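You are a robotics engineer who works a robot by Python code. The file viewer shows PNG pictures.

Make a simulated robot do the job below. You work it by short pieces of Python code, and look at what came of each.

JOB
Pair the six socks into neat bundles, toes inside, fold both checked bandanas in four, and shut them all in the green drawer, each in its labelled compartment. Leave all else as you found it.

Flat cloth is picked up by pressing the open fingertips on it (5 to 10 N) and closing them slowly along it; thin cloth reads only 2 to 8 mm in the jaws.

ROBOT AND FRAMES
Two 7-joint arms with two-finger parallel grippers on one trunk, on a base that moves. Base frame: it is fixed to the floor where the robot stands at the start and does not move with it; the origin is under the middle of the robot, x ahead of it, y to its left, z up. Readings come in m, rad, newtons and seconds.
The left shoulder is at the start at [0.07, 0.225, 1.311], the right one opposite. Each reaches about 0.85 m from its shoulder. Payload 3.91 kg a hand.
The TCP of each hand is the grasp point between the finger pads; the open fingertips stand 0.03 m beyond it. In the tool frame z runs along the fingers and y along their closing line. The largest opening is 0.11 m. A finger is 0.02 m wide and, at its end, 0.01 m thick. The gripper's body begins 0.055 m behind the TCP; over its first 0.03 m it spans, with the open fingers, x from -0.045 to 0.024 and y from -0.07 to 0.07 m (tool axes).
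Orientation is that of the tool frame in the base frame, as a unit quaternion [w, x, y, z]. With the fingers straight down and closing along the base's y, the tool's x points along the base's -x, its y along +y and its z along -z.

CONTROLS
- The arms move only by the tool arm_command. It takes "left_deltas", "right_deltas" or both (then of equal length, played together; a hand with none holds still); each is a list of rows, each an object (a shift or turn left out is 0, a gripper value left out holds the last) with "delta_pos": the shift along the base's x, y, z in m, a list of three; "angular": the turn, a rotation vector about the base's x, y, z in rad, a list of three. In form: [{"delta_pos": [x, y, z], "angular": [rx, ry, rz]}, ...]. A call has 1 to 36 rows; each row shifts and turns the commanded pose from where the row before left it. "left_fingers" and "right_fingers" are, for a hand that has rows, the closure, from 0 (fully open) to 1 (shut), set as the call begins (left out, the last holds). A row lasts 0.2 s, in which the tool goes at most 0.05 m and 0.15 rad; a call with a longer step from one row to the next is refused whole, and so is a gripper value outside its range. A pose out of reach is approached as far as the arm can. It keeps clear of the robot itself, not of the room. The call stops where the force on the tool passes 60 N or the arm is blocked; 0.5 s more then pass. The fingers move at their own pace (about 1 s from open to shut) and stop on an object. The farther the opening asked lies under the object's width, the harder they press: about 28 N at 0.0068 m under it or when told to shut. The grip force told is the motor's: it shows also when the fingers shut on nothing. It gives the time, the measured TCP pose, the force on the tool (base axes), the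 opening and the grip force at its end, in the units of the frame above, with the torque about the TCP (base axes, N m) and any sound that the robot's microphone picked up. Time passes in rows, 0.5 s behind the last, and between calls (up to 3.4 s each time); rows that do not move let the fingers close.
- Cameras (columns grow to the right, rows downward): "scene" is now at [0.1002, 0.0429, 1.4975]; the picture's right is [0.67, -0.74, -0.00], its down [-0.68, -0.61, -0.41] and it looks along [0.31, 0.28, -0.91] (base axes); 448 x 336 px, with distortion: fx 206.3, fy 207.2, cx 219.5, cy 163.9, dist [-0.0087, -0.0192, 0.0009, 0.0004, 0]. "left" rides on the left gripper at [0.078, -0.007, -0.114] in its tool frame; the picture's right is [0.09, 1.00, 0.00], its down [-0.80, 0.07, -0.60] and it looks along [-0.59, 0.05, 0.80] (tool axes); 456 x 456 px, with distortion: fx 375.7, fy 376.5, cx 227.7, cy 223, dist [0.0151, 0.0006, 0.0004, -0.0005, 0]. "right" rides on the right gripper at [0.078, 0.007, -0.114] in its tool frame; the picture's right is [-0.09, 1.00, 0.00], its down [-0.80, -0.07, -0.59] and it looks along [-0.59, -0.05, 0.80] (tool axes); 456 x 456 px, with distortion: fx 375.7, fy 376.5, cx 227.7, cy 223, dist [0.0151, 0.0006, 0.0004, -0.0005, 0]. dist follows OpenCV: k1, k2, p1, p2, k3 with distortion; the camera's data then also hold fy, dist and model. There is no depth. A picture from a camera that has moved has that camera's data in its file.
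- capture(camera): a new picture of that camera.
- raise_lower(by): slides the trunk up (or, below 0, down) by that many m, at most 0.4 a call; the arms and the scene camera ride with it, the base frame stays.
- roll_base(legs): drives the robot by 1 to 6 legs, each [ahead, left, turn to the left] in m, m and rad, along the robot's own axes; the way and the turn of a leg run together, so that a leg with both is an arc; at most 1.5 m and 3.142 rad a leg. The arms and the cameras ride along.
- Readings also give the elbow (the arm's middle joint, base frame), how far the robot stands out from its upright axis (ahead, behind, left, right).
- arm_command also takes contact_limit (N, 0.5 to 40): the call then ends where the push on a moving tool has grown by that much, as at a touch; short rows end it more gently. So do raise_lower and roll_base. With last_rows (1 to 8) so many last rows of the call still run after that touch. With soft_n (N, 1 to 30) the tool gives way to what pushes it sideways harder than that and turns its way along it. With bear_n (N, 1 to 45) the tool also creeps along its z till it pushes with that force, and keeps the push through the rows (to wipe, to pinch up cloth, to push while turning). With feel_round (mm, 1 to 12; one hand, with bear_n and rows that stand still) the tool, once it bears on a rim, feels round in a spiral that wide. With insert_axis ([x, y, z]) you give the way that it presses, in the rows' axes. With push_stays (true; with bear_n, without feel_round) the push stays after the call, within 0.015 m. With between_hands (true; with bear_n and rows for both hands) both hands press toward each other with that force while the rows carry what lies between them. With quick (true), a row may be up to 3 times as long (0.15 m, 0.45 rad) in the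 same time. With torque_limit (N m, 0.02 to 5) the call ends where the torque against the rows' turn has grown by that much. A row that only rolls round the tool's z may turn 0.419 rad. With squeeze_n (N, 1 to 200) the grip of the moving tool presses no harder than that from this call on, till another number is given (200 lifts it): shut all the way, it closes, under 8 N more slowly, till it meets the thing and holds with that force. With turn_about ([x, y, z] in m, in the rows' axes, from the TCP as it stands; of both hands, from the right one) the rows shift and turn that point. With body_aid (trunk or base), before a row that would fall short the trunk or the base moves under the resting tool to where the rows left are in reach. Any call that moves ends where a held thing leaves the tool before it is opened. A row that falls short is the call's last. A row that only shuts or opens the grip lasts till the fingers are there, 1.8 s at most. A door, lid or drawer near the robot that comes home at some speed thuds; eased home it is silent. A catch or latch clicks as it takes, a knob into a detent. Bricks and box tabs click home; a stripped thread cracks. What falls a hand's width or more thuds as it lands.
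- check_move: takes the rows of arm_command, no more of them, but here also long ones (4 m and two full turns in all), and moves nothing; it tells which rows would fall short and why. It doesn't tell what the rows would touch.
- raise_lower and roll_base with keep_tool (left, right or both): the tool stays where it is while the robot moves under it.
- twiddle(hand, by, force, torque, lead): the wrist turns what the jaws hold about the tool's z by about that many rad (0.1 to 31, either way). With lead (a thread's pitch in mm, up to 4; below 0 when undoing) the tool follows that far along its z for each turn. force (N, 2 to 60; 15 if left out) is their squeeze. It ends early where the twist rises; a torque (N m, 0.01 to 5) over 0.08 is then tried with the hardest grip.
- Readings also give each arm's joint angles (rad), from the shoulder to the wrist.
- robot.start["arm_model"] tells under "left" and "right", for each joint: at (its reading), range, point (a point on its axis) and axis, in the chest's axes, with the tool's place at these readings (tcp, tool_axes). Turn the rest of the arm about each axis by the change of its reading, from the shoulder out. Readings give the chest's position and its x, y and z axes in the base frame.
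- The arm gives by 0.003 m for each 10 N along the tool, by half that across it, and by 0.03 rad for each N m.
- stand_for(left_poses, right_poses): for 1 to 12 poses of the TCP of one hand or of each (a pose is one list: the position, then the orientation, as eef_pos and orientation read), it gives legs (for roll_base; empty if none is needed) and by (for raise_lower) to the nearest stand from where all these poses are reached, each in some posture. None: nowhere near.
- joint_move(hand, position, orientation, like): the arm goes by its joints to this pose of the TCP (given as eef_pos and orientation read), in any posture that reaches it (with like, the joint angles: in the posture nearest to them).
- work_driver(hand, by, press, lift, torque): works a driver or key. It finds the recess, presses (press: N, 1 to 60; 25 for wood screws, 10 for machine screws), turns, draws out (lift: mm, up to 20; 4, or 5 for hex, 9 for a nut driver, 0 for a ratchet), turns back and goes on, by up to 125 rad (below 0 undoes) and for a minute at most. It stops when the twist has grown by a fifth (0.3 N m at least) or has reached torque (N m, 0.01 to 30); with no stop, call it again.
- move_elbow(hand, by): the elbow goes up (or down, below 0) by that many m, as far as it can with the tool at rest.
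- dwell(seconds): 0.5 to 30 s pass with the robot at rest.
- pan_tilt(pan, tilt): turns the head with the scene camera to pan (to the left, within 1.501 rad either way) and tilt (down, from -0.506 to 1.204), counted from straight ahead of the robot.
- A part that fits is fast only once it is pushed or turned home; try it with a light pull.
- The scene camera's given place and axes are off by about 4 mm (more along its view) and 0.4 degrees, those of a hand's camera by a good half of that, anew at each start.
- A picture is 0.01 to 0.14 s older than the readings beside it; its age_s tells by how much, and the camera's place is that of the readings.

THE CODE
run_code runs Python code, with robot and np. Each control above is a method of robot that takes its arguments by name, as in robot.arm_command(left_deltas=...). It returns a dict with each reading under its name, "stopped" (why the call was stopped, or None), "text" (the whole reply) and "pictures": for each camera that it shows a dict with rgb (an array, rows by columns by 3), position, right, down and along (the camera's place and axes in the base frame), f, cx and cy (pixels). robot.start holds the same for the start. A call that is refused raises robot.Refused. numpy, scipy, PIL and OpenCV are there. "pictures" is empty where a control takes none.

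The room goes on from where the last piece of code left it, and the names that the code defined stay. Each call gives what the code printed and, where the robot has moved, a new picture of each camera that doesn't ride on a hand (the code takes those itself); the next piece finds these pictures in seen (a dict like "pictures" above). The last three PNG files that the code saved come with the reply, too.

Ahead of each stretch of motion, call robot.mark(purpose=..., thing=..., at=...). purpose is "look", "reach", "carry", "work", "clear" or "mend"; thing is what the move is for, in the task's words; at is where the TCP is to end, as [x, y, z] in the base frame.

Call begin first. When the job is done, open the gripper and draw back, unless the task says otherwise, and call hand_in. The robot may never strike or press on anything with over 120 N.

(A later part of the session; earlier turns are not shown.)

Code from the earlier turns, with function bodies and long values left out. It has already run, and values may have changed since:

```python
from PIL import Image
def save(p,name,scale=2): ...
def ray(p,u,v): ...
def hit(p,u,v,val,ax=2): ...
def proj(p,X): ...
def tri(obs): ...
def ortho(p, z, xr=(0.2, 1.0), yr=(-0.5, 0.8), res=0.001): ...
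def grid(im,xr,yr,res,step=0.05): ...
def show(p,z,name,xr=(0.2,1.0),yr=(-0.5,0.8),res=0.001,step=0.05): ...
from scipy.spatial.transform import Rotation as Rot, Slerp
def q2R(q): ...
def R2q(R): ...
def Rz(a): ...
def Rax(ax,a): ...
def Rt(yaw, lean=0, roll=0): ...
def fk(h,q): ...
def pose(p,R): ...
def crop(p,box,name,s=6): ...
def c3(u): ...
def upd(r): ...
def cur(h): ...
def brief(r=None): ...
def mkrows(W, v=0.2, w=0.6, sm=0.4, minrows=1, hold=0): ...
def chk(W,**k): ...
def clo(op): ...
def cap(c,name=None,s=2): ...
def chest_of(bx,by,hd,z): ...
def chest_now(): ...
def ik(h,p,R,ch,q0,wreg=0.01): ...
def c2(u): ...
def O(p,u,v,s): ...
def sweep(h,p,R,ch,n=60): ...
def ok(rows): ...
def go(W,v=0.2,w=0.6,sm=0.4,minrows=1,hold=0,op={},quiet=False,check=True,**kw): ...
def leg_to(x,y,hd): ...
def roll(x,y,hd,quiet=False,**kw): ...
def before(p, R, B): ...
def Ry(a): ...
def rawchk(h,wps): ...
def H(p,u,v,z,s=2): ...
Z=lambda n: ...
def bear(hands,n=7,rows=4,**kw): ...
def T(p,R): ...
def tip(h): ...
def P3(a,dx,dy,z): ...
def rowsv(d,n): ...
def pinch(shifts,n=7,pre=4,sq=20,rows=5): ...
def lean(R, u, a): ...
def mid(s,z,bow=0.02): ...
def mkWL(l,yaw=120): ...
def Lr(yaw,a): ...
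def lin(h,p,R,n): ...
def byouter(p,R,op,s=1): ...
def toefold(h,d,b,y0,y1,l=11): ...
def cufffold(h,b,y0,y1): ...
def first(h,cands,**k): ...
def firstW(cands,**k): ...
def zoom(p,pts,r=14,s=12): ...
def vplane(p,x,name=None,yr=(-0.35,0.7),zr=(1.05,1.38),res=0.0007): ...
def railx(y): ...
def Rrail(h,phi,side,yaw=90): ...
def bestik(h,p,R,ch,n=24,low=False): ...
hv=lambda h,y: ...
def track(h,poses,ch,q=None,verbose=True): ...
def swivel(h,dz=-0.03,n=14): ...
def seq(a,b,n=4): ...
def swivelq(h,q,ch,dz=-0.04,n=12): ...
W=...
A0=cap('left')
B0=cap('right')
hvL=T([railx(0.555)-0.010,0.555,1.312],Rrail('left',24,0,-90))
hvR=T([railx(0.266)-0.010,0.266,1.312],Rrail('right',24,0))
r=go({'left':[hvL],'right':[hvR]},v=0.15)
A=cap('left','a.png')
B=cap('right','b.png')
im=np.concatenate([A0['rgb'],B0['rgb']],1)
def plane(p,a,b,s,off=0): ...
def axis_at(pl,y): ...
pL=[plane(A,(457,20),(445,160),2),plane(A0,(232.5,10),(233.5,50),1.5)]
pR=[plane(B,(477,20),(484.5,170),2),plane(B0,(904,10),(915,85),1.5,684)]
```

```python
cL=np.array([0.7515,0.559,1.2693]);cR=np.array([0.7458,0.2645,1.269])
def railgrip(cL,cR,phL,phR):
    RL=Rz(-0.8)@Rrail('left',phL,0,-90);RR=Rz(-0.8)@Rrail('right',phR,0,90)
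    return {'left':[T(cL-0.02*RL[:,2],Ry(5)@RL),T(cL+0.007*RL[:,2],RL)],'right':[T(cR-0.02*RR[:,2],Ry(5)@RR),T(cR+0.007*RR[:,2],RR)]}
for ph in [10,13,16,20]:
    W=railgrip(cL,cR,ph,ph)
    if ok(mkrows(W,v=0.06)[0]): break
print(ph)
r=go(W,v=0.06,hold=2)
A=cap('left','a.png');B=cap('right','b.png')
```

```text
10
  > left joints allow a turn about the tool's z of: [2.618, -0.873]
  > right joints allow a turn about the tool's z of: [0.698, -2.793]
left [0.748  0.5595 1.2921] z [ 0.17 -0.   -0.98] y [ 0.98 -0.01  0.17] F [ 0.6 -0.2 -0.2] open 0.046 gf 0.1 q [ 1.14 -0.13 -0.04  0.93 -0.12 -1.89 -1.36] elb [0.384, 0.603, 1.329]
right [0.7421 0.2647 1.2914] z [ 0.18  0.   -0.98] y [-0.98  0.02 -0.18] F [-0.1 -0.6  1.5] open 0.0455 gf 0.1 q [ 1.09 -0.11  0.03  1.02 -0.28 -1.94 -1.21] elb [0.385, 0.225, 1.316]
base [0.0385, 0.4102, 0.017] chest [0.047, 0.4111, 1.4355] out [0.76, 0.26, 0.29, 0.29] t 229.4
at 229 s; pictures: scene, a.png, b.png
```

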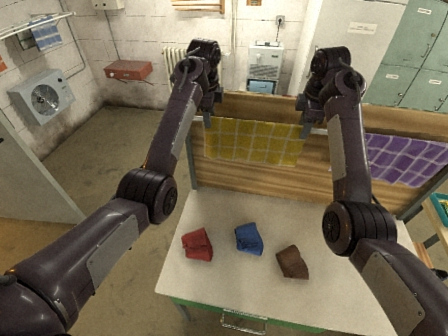

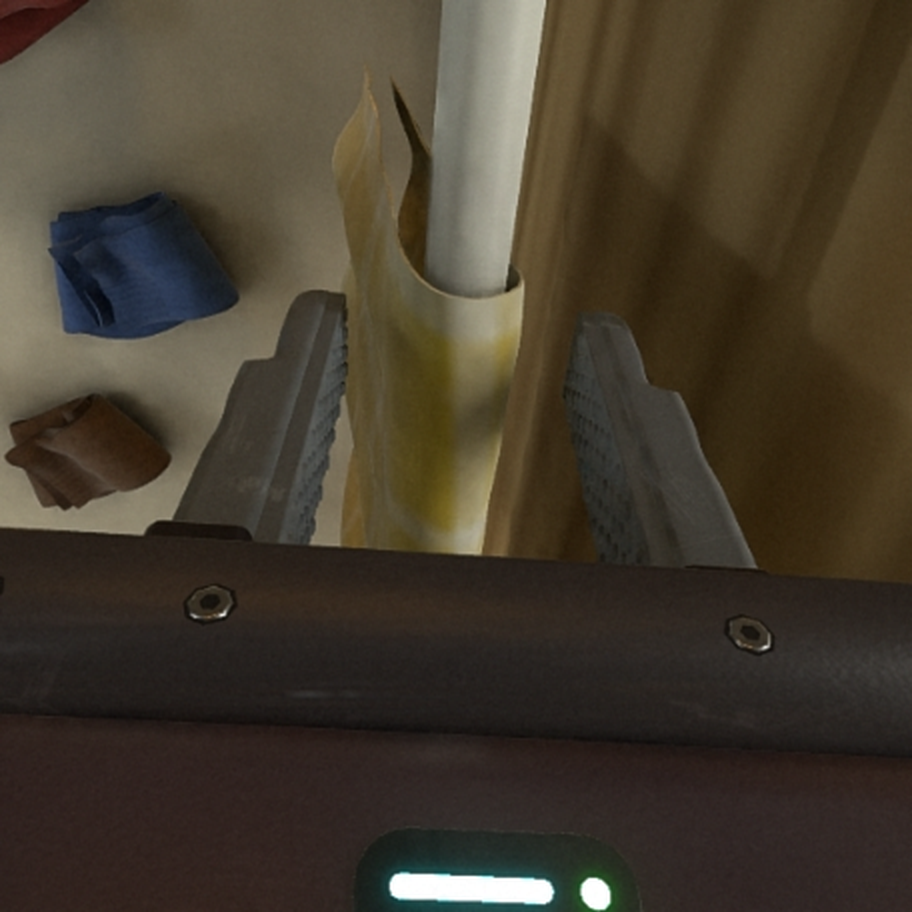

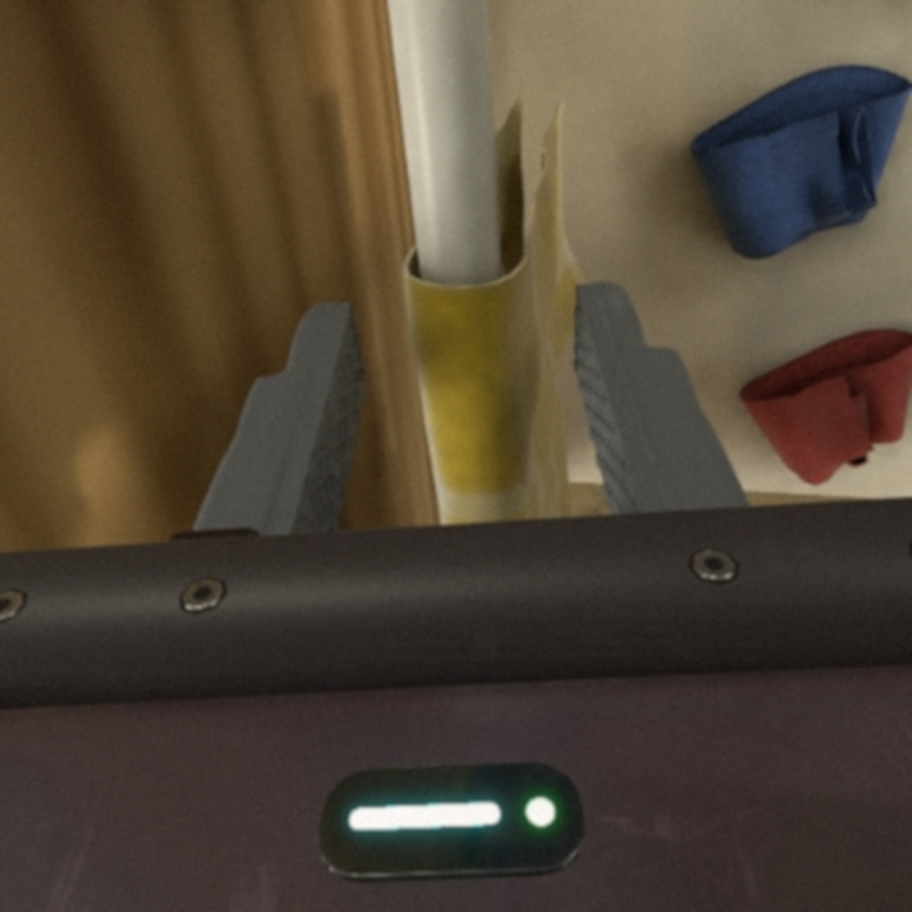

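```python
r=upd(robot.arm_command(left_deltas=Z(8),right_deltas=Z(8),left_fingers=1.0,right_fingers=1.0,squeeze_n=8));brief(r)
A=cap('left','a.png');B=cap('right','b.png')
```

```text
> left joints allow a turn about the tool's z of: [2.618, -0.873]
  > right joints allow a turn about the tool's z of: [0.698, -2.793]
left [0.7476 0.5594 1.2924] z [ 0.17  0.   -0.99] y [ 0.99 -0.01  0.17] F [-1.   0.1 -0.9] open 0.0182 gf 5.3 q [ 1.14 -0.13 -0.04  0.92 -0.12 -1.89 -1.36] elb [0.384, 0.603, 1.33]
right [0.7415 0.265  1.2925] z [ 0.18  0.   -0.98] y [-0.98  0.02 -0.18] F [ 2.4 -2.5  2.9] open 0.0187 gf 7.2 q [ 1.09 -0.12  0.03  1.02 -0.28 -1.94 -1.21] elb [0.386, 0.226, 1.316]
base [0.0385, 0.4102, 0.017] chest [0.0466, 0.4108, 1.4355] out [0.76, 0.26, 0.29, 0.29] t 233.4
at 233 s; pictures: scene, a.png, b.png
```

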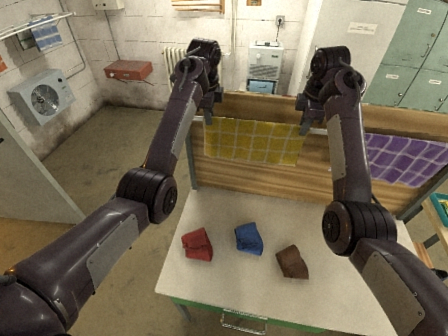

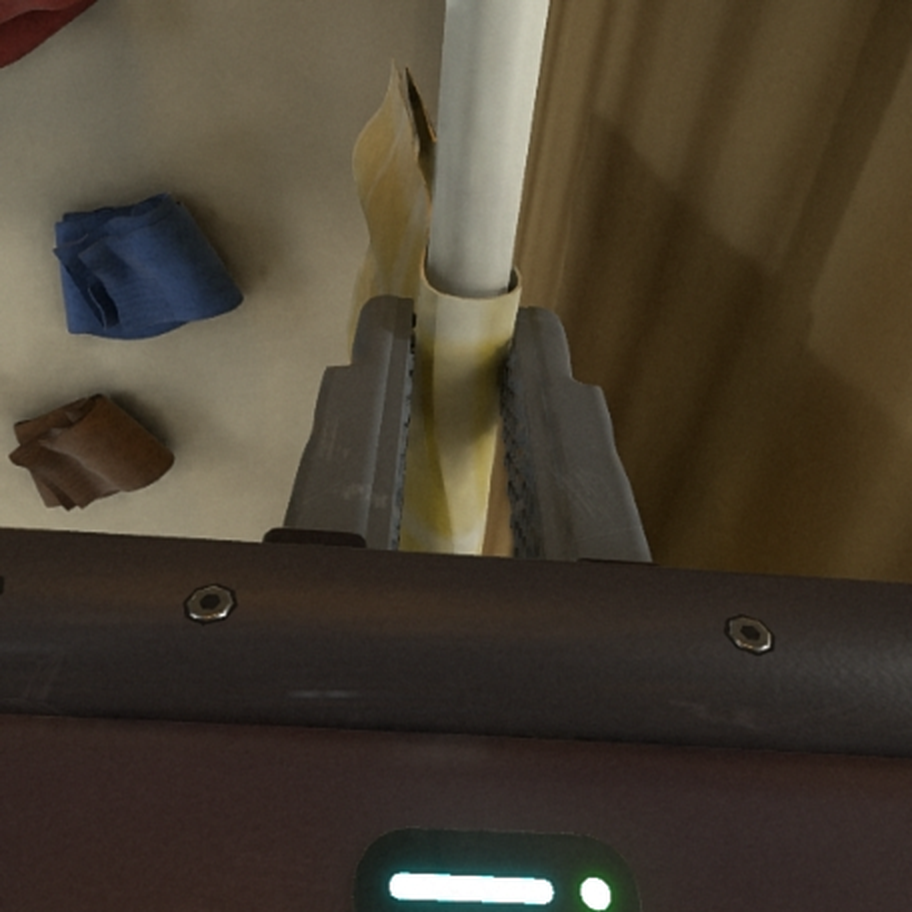

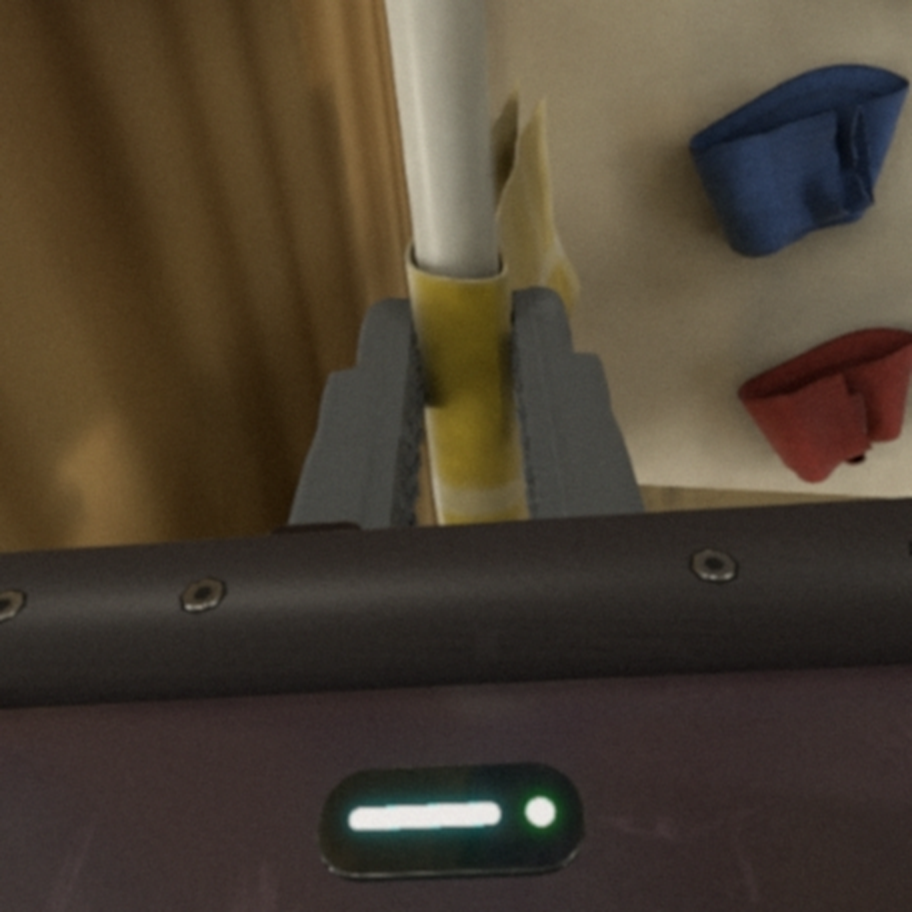

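```python
robot.mark(purpose='carry',thing='yellow bandana off the rail',at=[0.743,0.559,1.315])
W={h:[T(tip(h)-0.023*cur(h)[1][:,2],Ry(2)@cur(h)[1])] for h in('left','right')}
r=go(W,v=0.008,hold=3)
A=cap('left','a.png');B=cap('right','b.png')
```

```text
> left joints allow a turn about the tool's z of: [2.793, -0.873]
  > right joints allow a turn about the tool's z of: [0.698, -2.269]
left [0.742  0.5597 1.3153] z [ 0.21  0.   -0.98] y [ 0.98 -0.01  0.21] F [ 0.9  0.7 -0.4] open 0.0023 gf 8.9 q [ 1.14 -0.13 -0.04  1.   -0.13 -1.93 -1.35] elb [0.384, 0.602, 1.329]
right [0.7365 0.2653 1.3153] z [ 0.21 -0.   -0.98] y [-0.98  0.02 -0.21] F [-2.  -0.1  2.6] open 0.0023 gf 8.5 q [ 1.09 -0.12  0.04  1.08 -0.28 -1.97 -1.2 ] elb [0.386, 0.228, 1.317]
base [0.0385, 0.4102, 0.017] chest [0.0463, 0.4113, 1.4355] out [0.75, 0.26, 0.29, 0.29] t 238.2
at 239 s; pictures: scene, a.png, b.png
```

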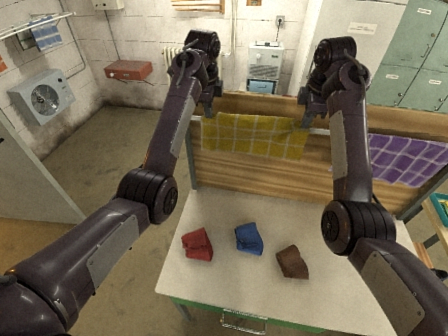

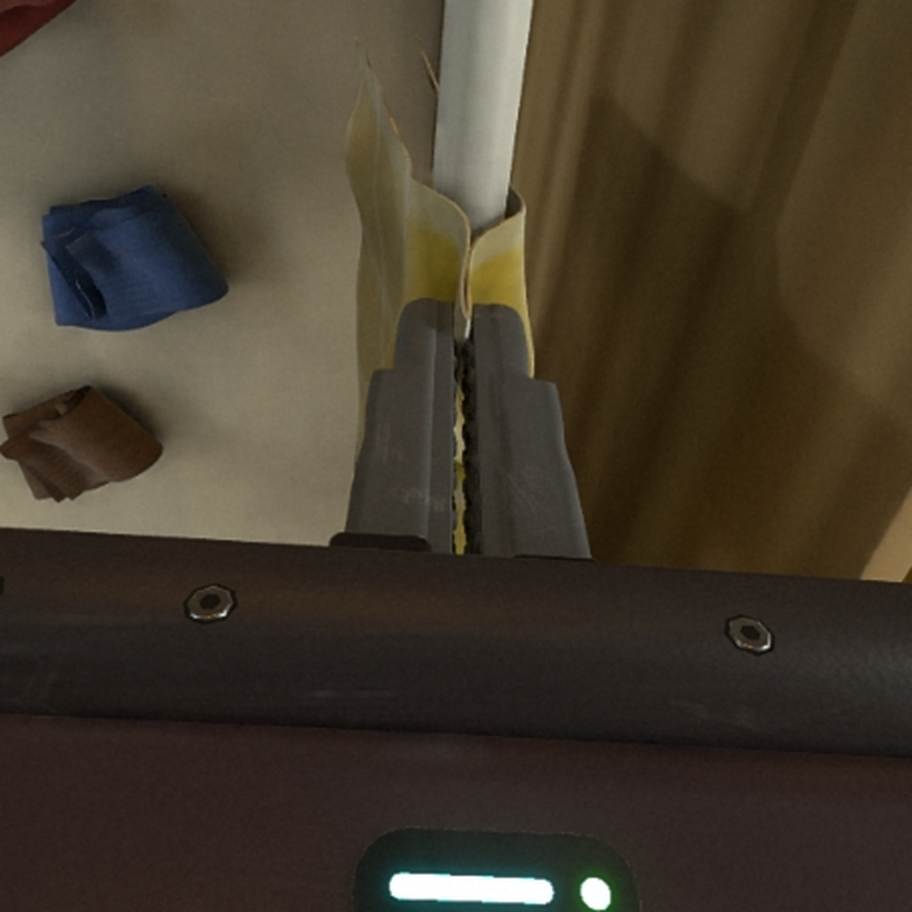

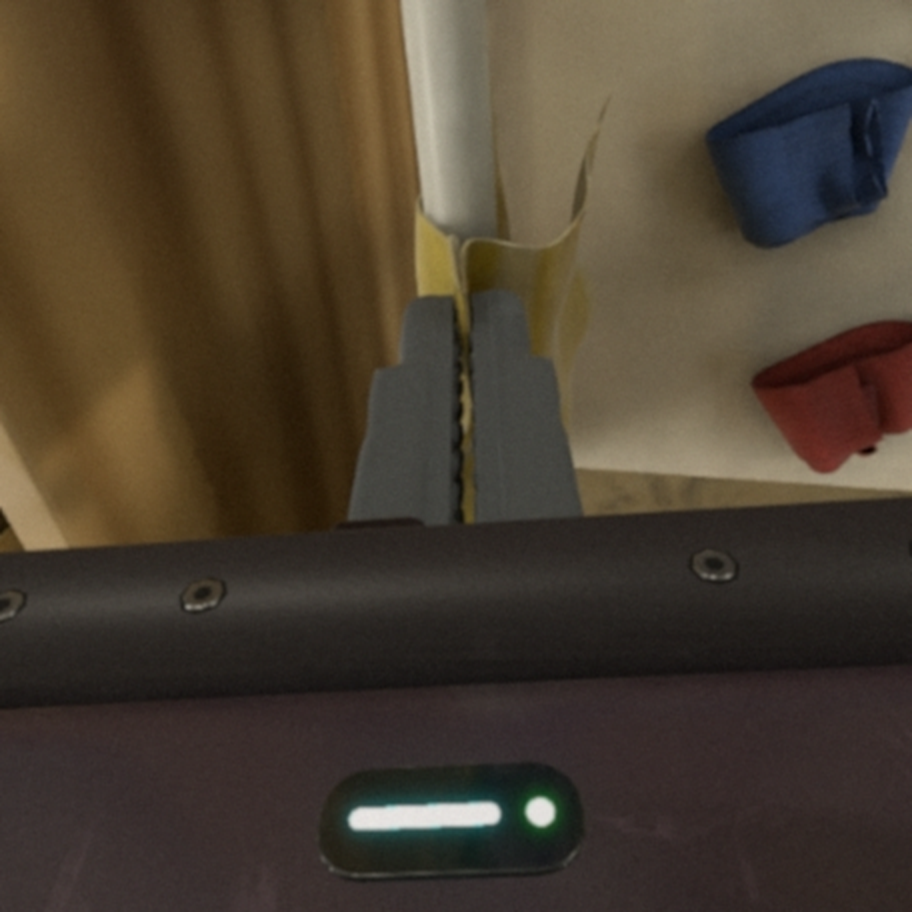

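```python
tl,tr=tip('left'),tip('right');DG=np.linalg.norm(tl-tr);print(tl,tr,DG)
def both(c,a,z,Ml=np.eye(3),Mr=None,d=None):
    d=DG if d is None else d;Mr=Ml if Mr is None else Mr
    e=np.array([np.cos(np.radians(a)),np.sin(np.radians(a))]);c=np.array(c,float)
    return T([*(c+e*d/2),z],Ml@Rt(a-180)),T([*(c-e*d/2),z],Mr@Rt(a))
def W2(L): return {'left':[l for l,r in L],'right':[r for l,r in L]}
c0=(tl+tr)[:2]/2
robot.mark(purpose='carry',thing='yellow bandana off the rail',at=[0.63,0.559,1.45])
L=[both(c0+[-0.012,0],89.2,1.32,Ry(24)),both(c0+[-0.04,0],89.2,1.39,Ry(42)),both(c0+[-0.075,0],89.2,1.435,Ry(54)),both(c0+[-0.105,0],89.2,1.43,Ry(58))]
r=go(W2(L),v=0.1,op={'left':0,'right':0},squeeze_n=20)
A=cap('left','a.png');B=cap('right','b.png');S=cap('scene','c.png',3)
```

```text
[0.7482 0.5598 1.2859] [0.7428 0.2652 1.286 ] 0.29458989699990873
  > left joints allow a turn about the tool's z of: [2.094, -0.698]
  > right joints allow a turn about the tool's z of: [0.524, -1.571]
left [0.6179 0.5594 1.4448] z [ 0.85 -0.01 -0.53] y [ 0.53 -0.02  0.85] F [1.4 0.2 0.5] open 0.0021 gf 16.4 q [ 0.72  0.02 -0.22  2.08 -0.13 -1.79 -1.25] elb [0.317, 0.643, 1.223]
right [0.6134 0.2658 1.445 ] z [ 0.84  0.   -0.53] y [-0.53  0.01 -0.84] F [-0.4 -0.9  0.5] open 0.0023 gf 16.7 q [ 0.7  -0.05 -0.11  2.11 -0.39 -1.83 -1.08] elb [0.32, 0.209, 1.22]
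base [0.0385, 0.4102, 0.017] chest [0.0447, 0.4112, 1.4358] out [0.61, 0.26, 0.28, 0.28] t 241.6
at 243 s; pictures: scene, a.png, b.png, c.png
```

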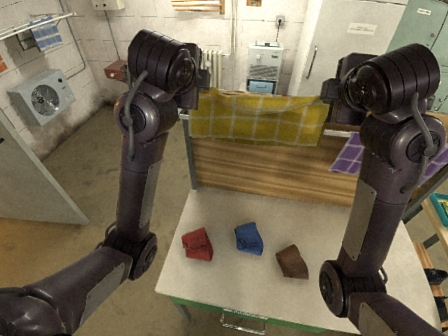

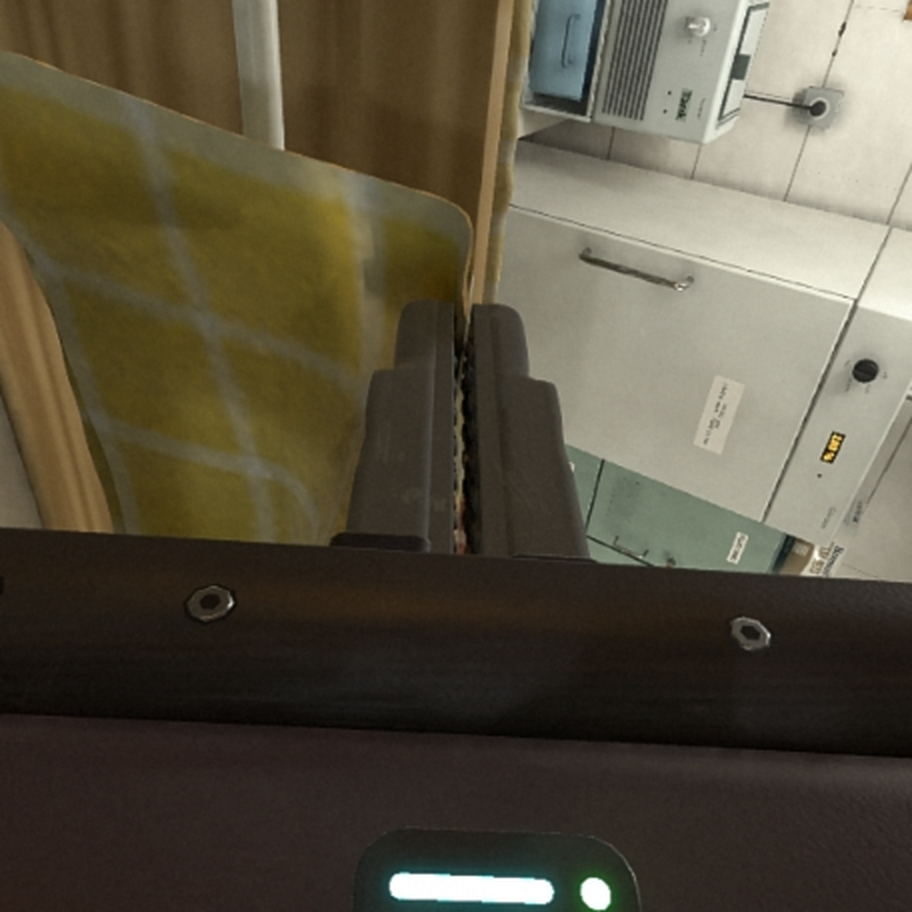

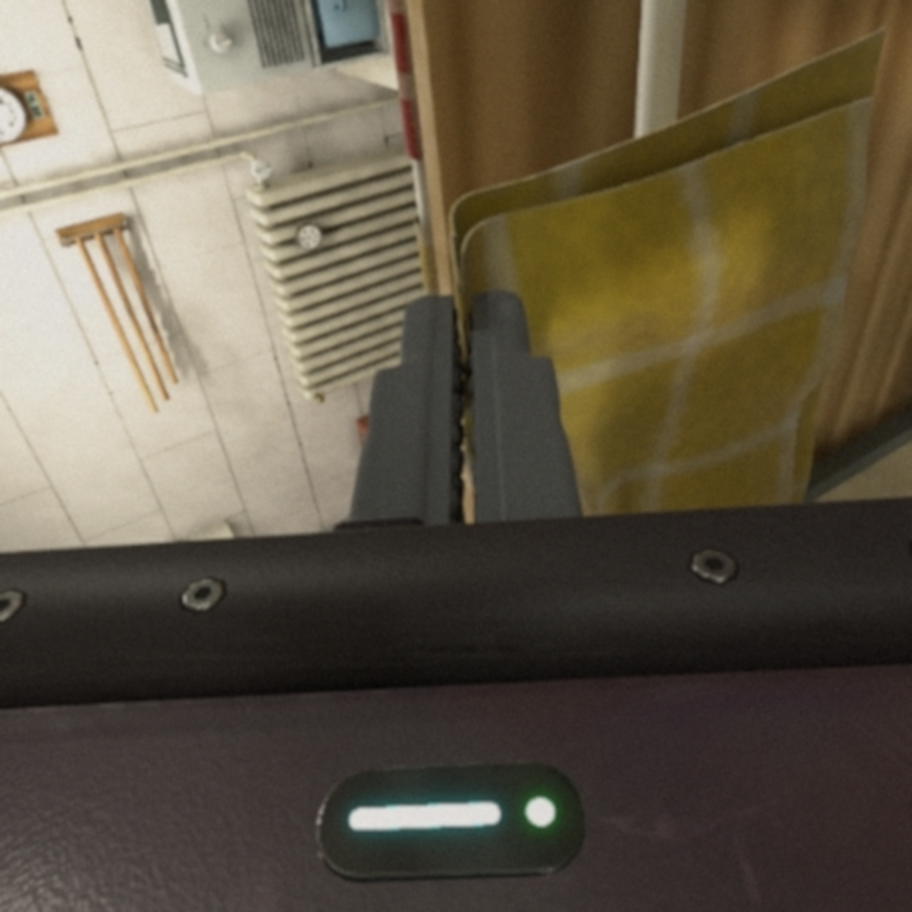

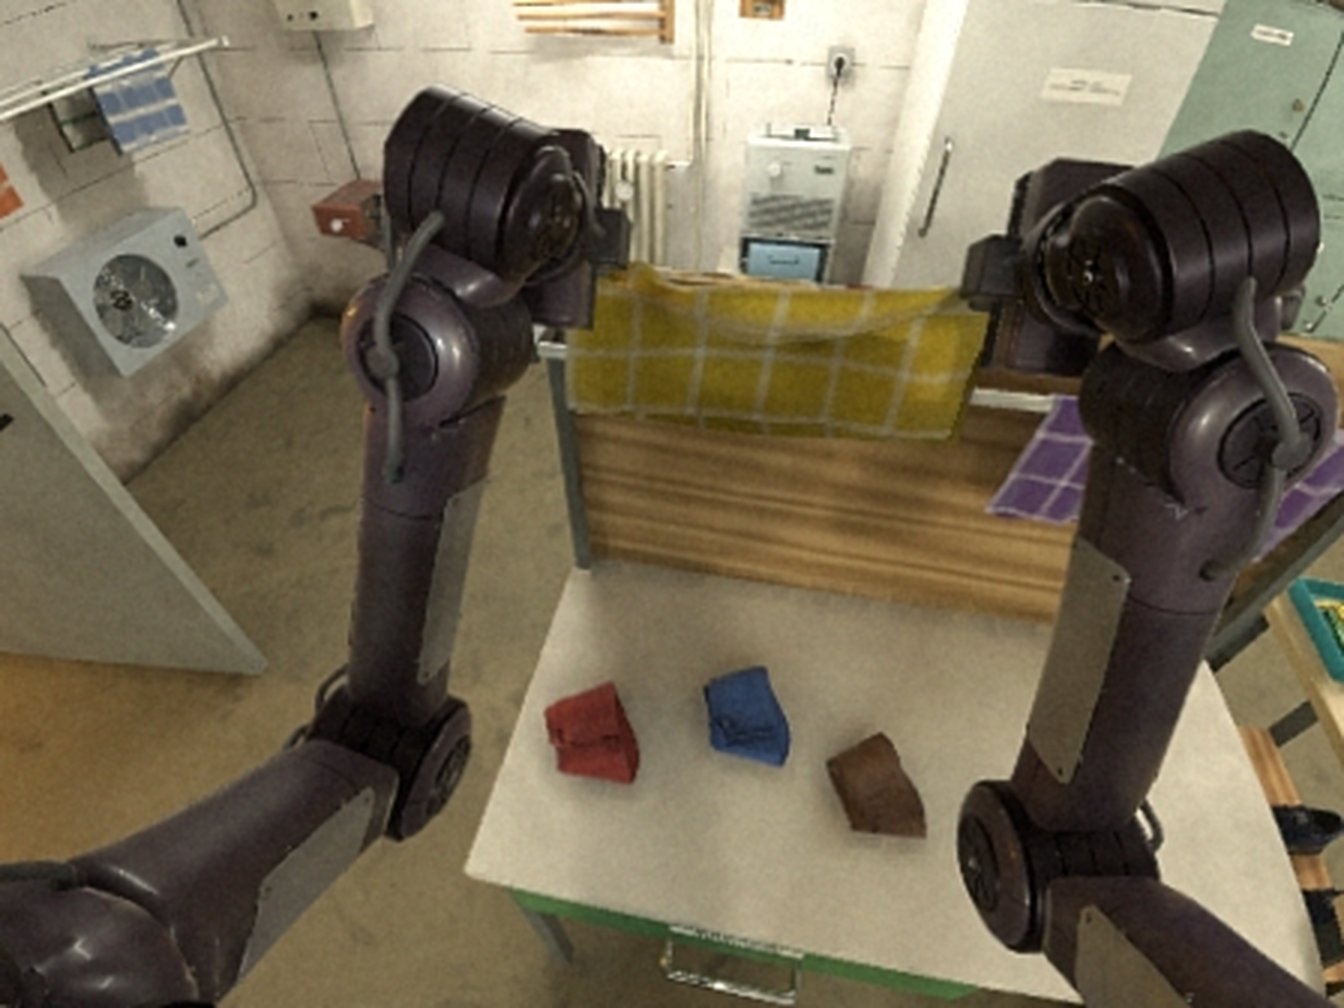

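```python
DG=0.300
By=(0.10,0.281,-38)
uh=np.array([np.cos(np.radians(-38)),np.sin(np.radians(-38))])
def Ld(az,a): return Rax([np.sin(np.radians(az)),-np.cos(np.radians(az)),0],a)
fl,fr=both([0.515,0.10],0,1.08,Ry(30),Ld(-38,15))
fl,fr=before(*fl,By),before(*fr,By)
tf=[p+0.03*R[:,2] for p,R in(fl,fr)];cf=(tf[0]+tf[1])[:2]/2;af=np.degrees(np.arctan2(*(tf[0]-tf[1])[1::-1]));print(cf,af)
tl,tr=tip('left'),tip('right');c0=(tl+tr)[:2]/2
def blend(k,z):
    c=c0+(cf-c0)*k;a=89.2+(af-89.2)*k;e=np.array([np.cos(np.radians(a)),np.sin(np.radians(a))]);out=[]
    for h,f_,s in(('left',fl,1),('right',fr,-1)):
        R=Slerp([0,1],Rot.from_matrix([cur(h)[1],f_[1]]))(k).as_matrix();out.append(T([*(c+s*e*DG/2),z],R))
    return out
L=[blend(0.08,1.34),blend(0.3,1.22),blend(0.62,1.12),blend(1,1.08)]
chk(W2(L),v=0.15)
```

```text
[0.475  0.5305] 38.974028251722395
19 rows: right hand would fall short: row 10, 11, 12, 13, 14, 15, 16, 17, 18, 19 (row 10: the arm would meet the robot's body; short by 0.01 m and 0.017 rad; another posture of the arm reaches the last pose; with body_aid the robot looks for a place from which the rows are in reach)
at 243 s; pictures: scene
```

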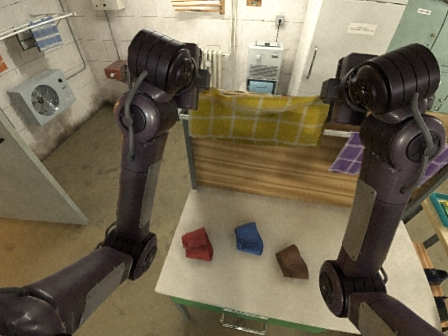

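```python
def transit(By,cw,zt,Ml,Mr,prof=((0.08,1.34),(0.3,1.22),(0.62,1.12))):
    fl,fr=both(cw,0,zt,Ml,Mr);fl,fr=before(*fl,By),before(*fr,By)
    tf=[p+0.03*R[:,2] for p,R in(fl,fr)];cf=(tf[0]+tf[1])[:2]/2;af=np.degrees(np.arctan2(*(tf[0]-tf[1])[1::-1]))
    tl,tr=tip('left'),tip('right');c0=(tl+tr)[:2]/2;a0=np.degrees(np.arctan2(*(tl-tr)[1::-1]));L=[]
    for k,z in list(prof)+[(1,zt)]:
        c=c0+(cf-c0)*k;a=a0+(af-a0)*k;e=np.array([np.cos(np.radians(a)),np.sin(np.radians(a))]);out=[]
        for h,f_,s in(('left',fl,1),('right',fr,-1)):
            R=Slerp([0,1],Rot.from_matrix([cur(h)[1],f_[1]]))(k).as_matrix();out.append(T([*(c+s*e*DG/2),z],R))
        L.append(out)
    return W2(L)
for az,a in [(0,18),(20,18),(45,15),(0,28)]:
    print(az,a,end=' ');chk(transit(By,[0.515,0.10],1.08,Ry(30),Ld(az,a)),v=0.15)
```

```text
0 18 19 rows: right hand would fall short: row 12, 13, 14, 15, 16, 17, 18, 19 (row 12: the arm would meet the robot's body; short by 0.029 m and 0.087 rad; another posture of the arm reaches the last pose; with body_aid the robot looks for a place from which the rows are in reach)
20 18 19 rows: right hand would fall short: row 12, 13, 14, 15, 16, 17, 18, 19 (row 12: the arm would meet the robot's body; short by 0.018 m and 0.052 rad; another posture of the arm reaches the last pose; with body_aid the robot looks for a place from which the rows are in reach)
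45 15 19 rows: right hand would fall short: row 11, 12, 13, 14, 15, 16, 17, 18, 19 (row 11: the arm would meet the robot's body; short by 0.01 m and 0.035 rad; another posture of the arm reaches the last pose; with body_aid the robot looks for a place from which the rows are in reach)
0 28 19 rows: every row is in reach
at 243 s; pictures: scene
```

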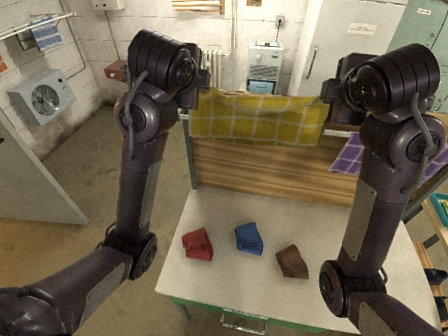

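```python
robot.mark(purpose='carry',thing='yellow bandana to the table',at=[0.65,0.10,1.0])
r=go(transit(By,[0.515,0.10],1.08,Ry(30),Ld(0,28)),v=0.15)
S=cap('scene','a.png',3)
```

```text
> left joints allow a turn about the tool's z of: [1.92, -1.571]
  > right joints allow a turn about the tool's z of: [0.175, -4.014]
left [0.5801 0.6151 1.1066] z [ 0.39  0.31 -0.87] y [ 0.63 -0.78  0.  ] F [ 1.4  0.3 -0.8] open 0.0023 gf 16.1 q [ 0.3   0.28 -0.35  1.8  -0.51 -1.72 -1.65] elb [0.208, 0.715, 1.164]
right [0.347  0.4268 1.1066] z [ 0.36  0.29 -0.89] y [-0.63  0.78  0.  ] F [ 2.1 -0.3  0. ] open 0.0023 gf 16.6 q [-0.2   0.31 -0.74  2.36 -0.34 -1.51  0.49] elb [0.07, 0.107, 1.149]
base [0.0385, 0.4102, 0.017] chest [0.0424, 0.4117, 1.4358] out [0.57, 0.26, 0.37, 0.38] t 248.1
at 248 s; pictures: scene, a.png
```

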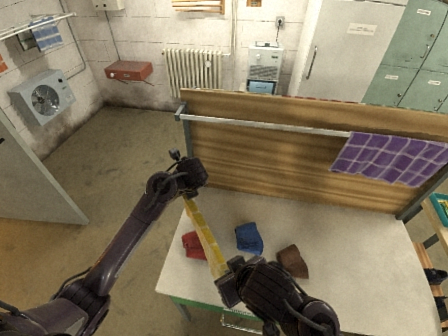

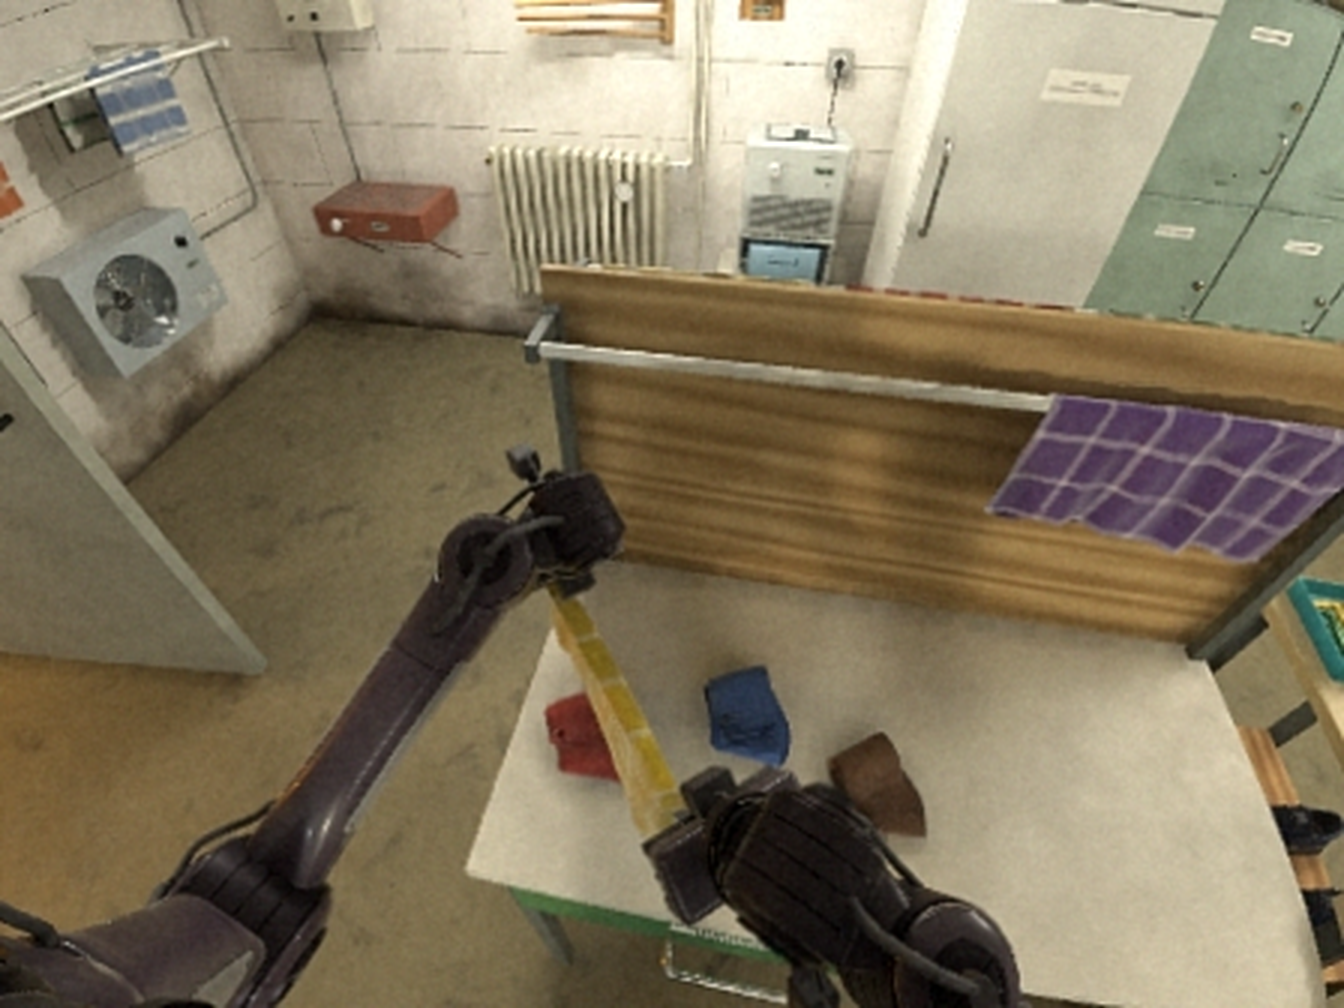

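```python
r=roll(*By,quiet=True);print(tip('left'),tip('right'))
r=upd(robot.raise_lower(by=-0.10));brief(r)
A=cap('left','a.png');B=cap('right','b.png');S=cap('scene','c.png',3)
print(tip('left'),tip('right'))
def laypath(y0,y1,xc,Ml,Mr):
    z0=tip('left')[2]
    return W2([both([xc,y0-0.004],0,0.955,Ml,Mr),both([xc,y0+(y1-y0)*0.3],0,0.905,Ml,Mr),both([xc,y0+(y1-y0)*0.62],0,0.858,Ml,Mr),both([xc,y0+(y1-y0)*0.88],0,0.826,Ml,Mr),both([xc,y1],0,0.813,Ml,Mr)])
chk(laypath(0.10,-0.085,0.515,Ry(28),Ry(22)),v=0.1)
```

```text
[0.6639 0.0958 1.0807] [0.3634 0.0973 1.0798]
left [0.6485 0.0962 1.0071] z [ 0.5  -0.   -0.87] y [-0. -1.  0.] F [ 0.7 -1.2 -1.8] open 0.0023 gf 16.2 q [ 0.3   0.28 -0.35  1.8  -0.52 -1.72 -1.64] elb [0.425, 0.409, 1.064]
right [0.3496 0.0977 1.0066] z [ 0.46 -0.   -0.89] y [ 0.01  1.   -0.  ] F [0.3 0.3 1.3] open 0.0023 gf 16.6 q [-0.2   0.31 -0.73  2.36 -0.34 -1.51  0.48] elb [-0.067, 0.028, 1.049]
base [0.0987, 0.2809, -0.673] chest [0.1037, 0.2801, 1.3357] out [0.57, 0.26, 0.37, 0.38] t 253.3
[0.6635 0.0961 0.9811] [0.3635 0.0976 0.98  ]
15 rows: every row is in reach
at 254 s; pictures: scene, a.png, b.png, c.png
```

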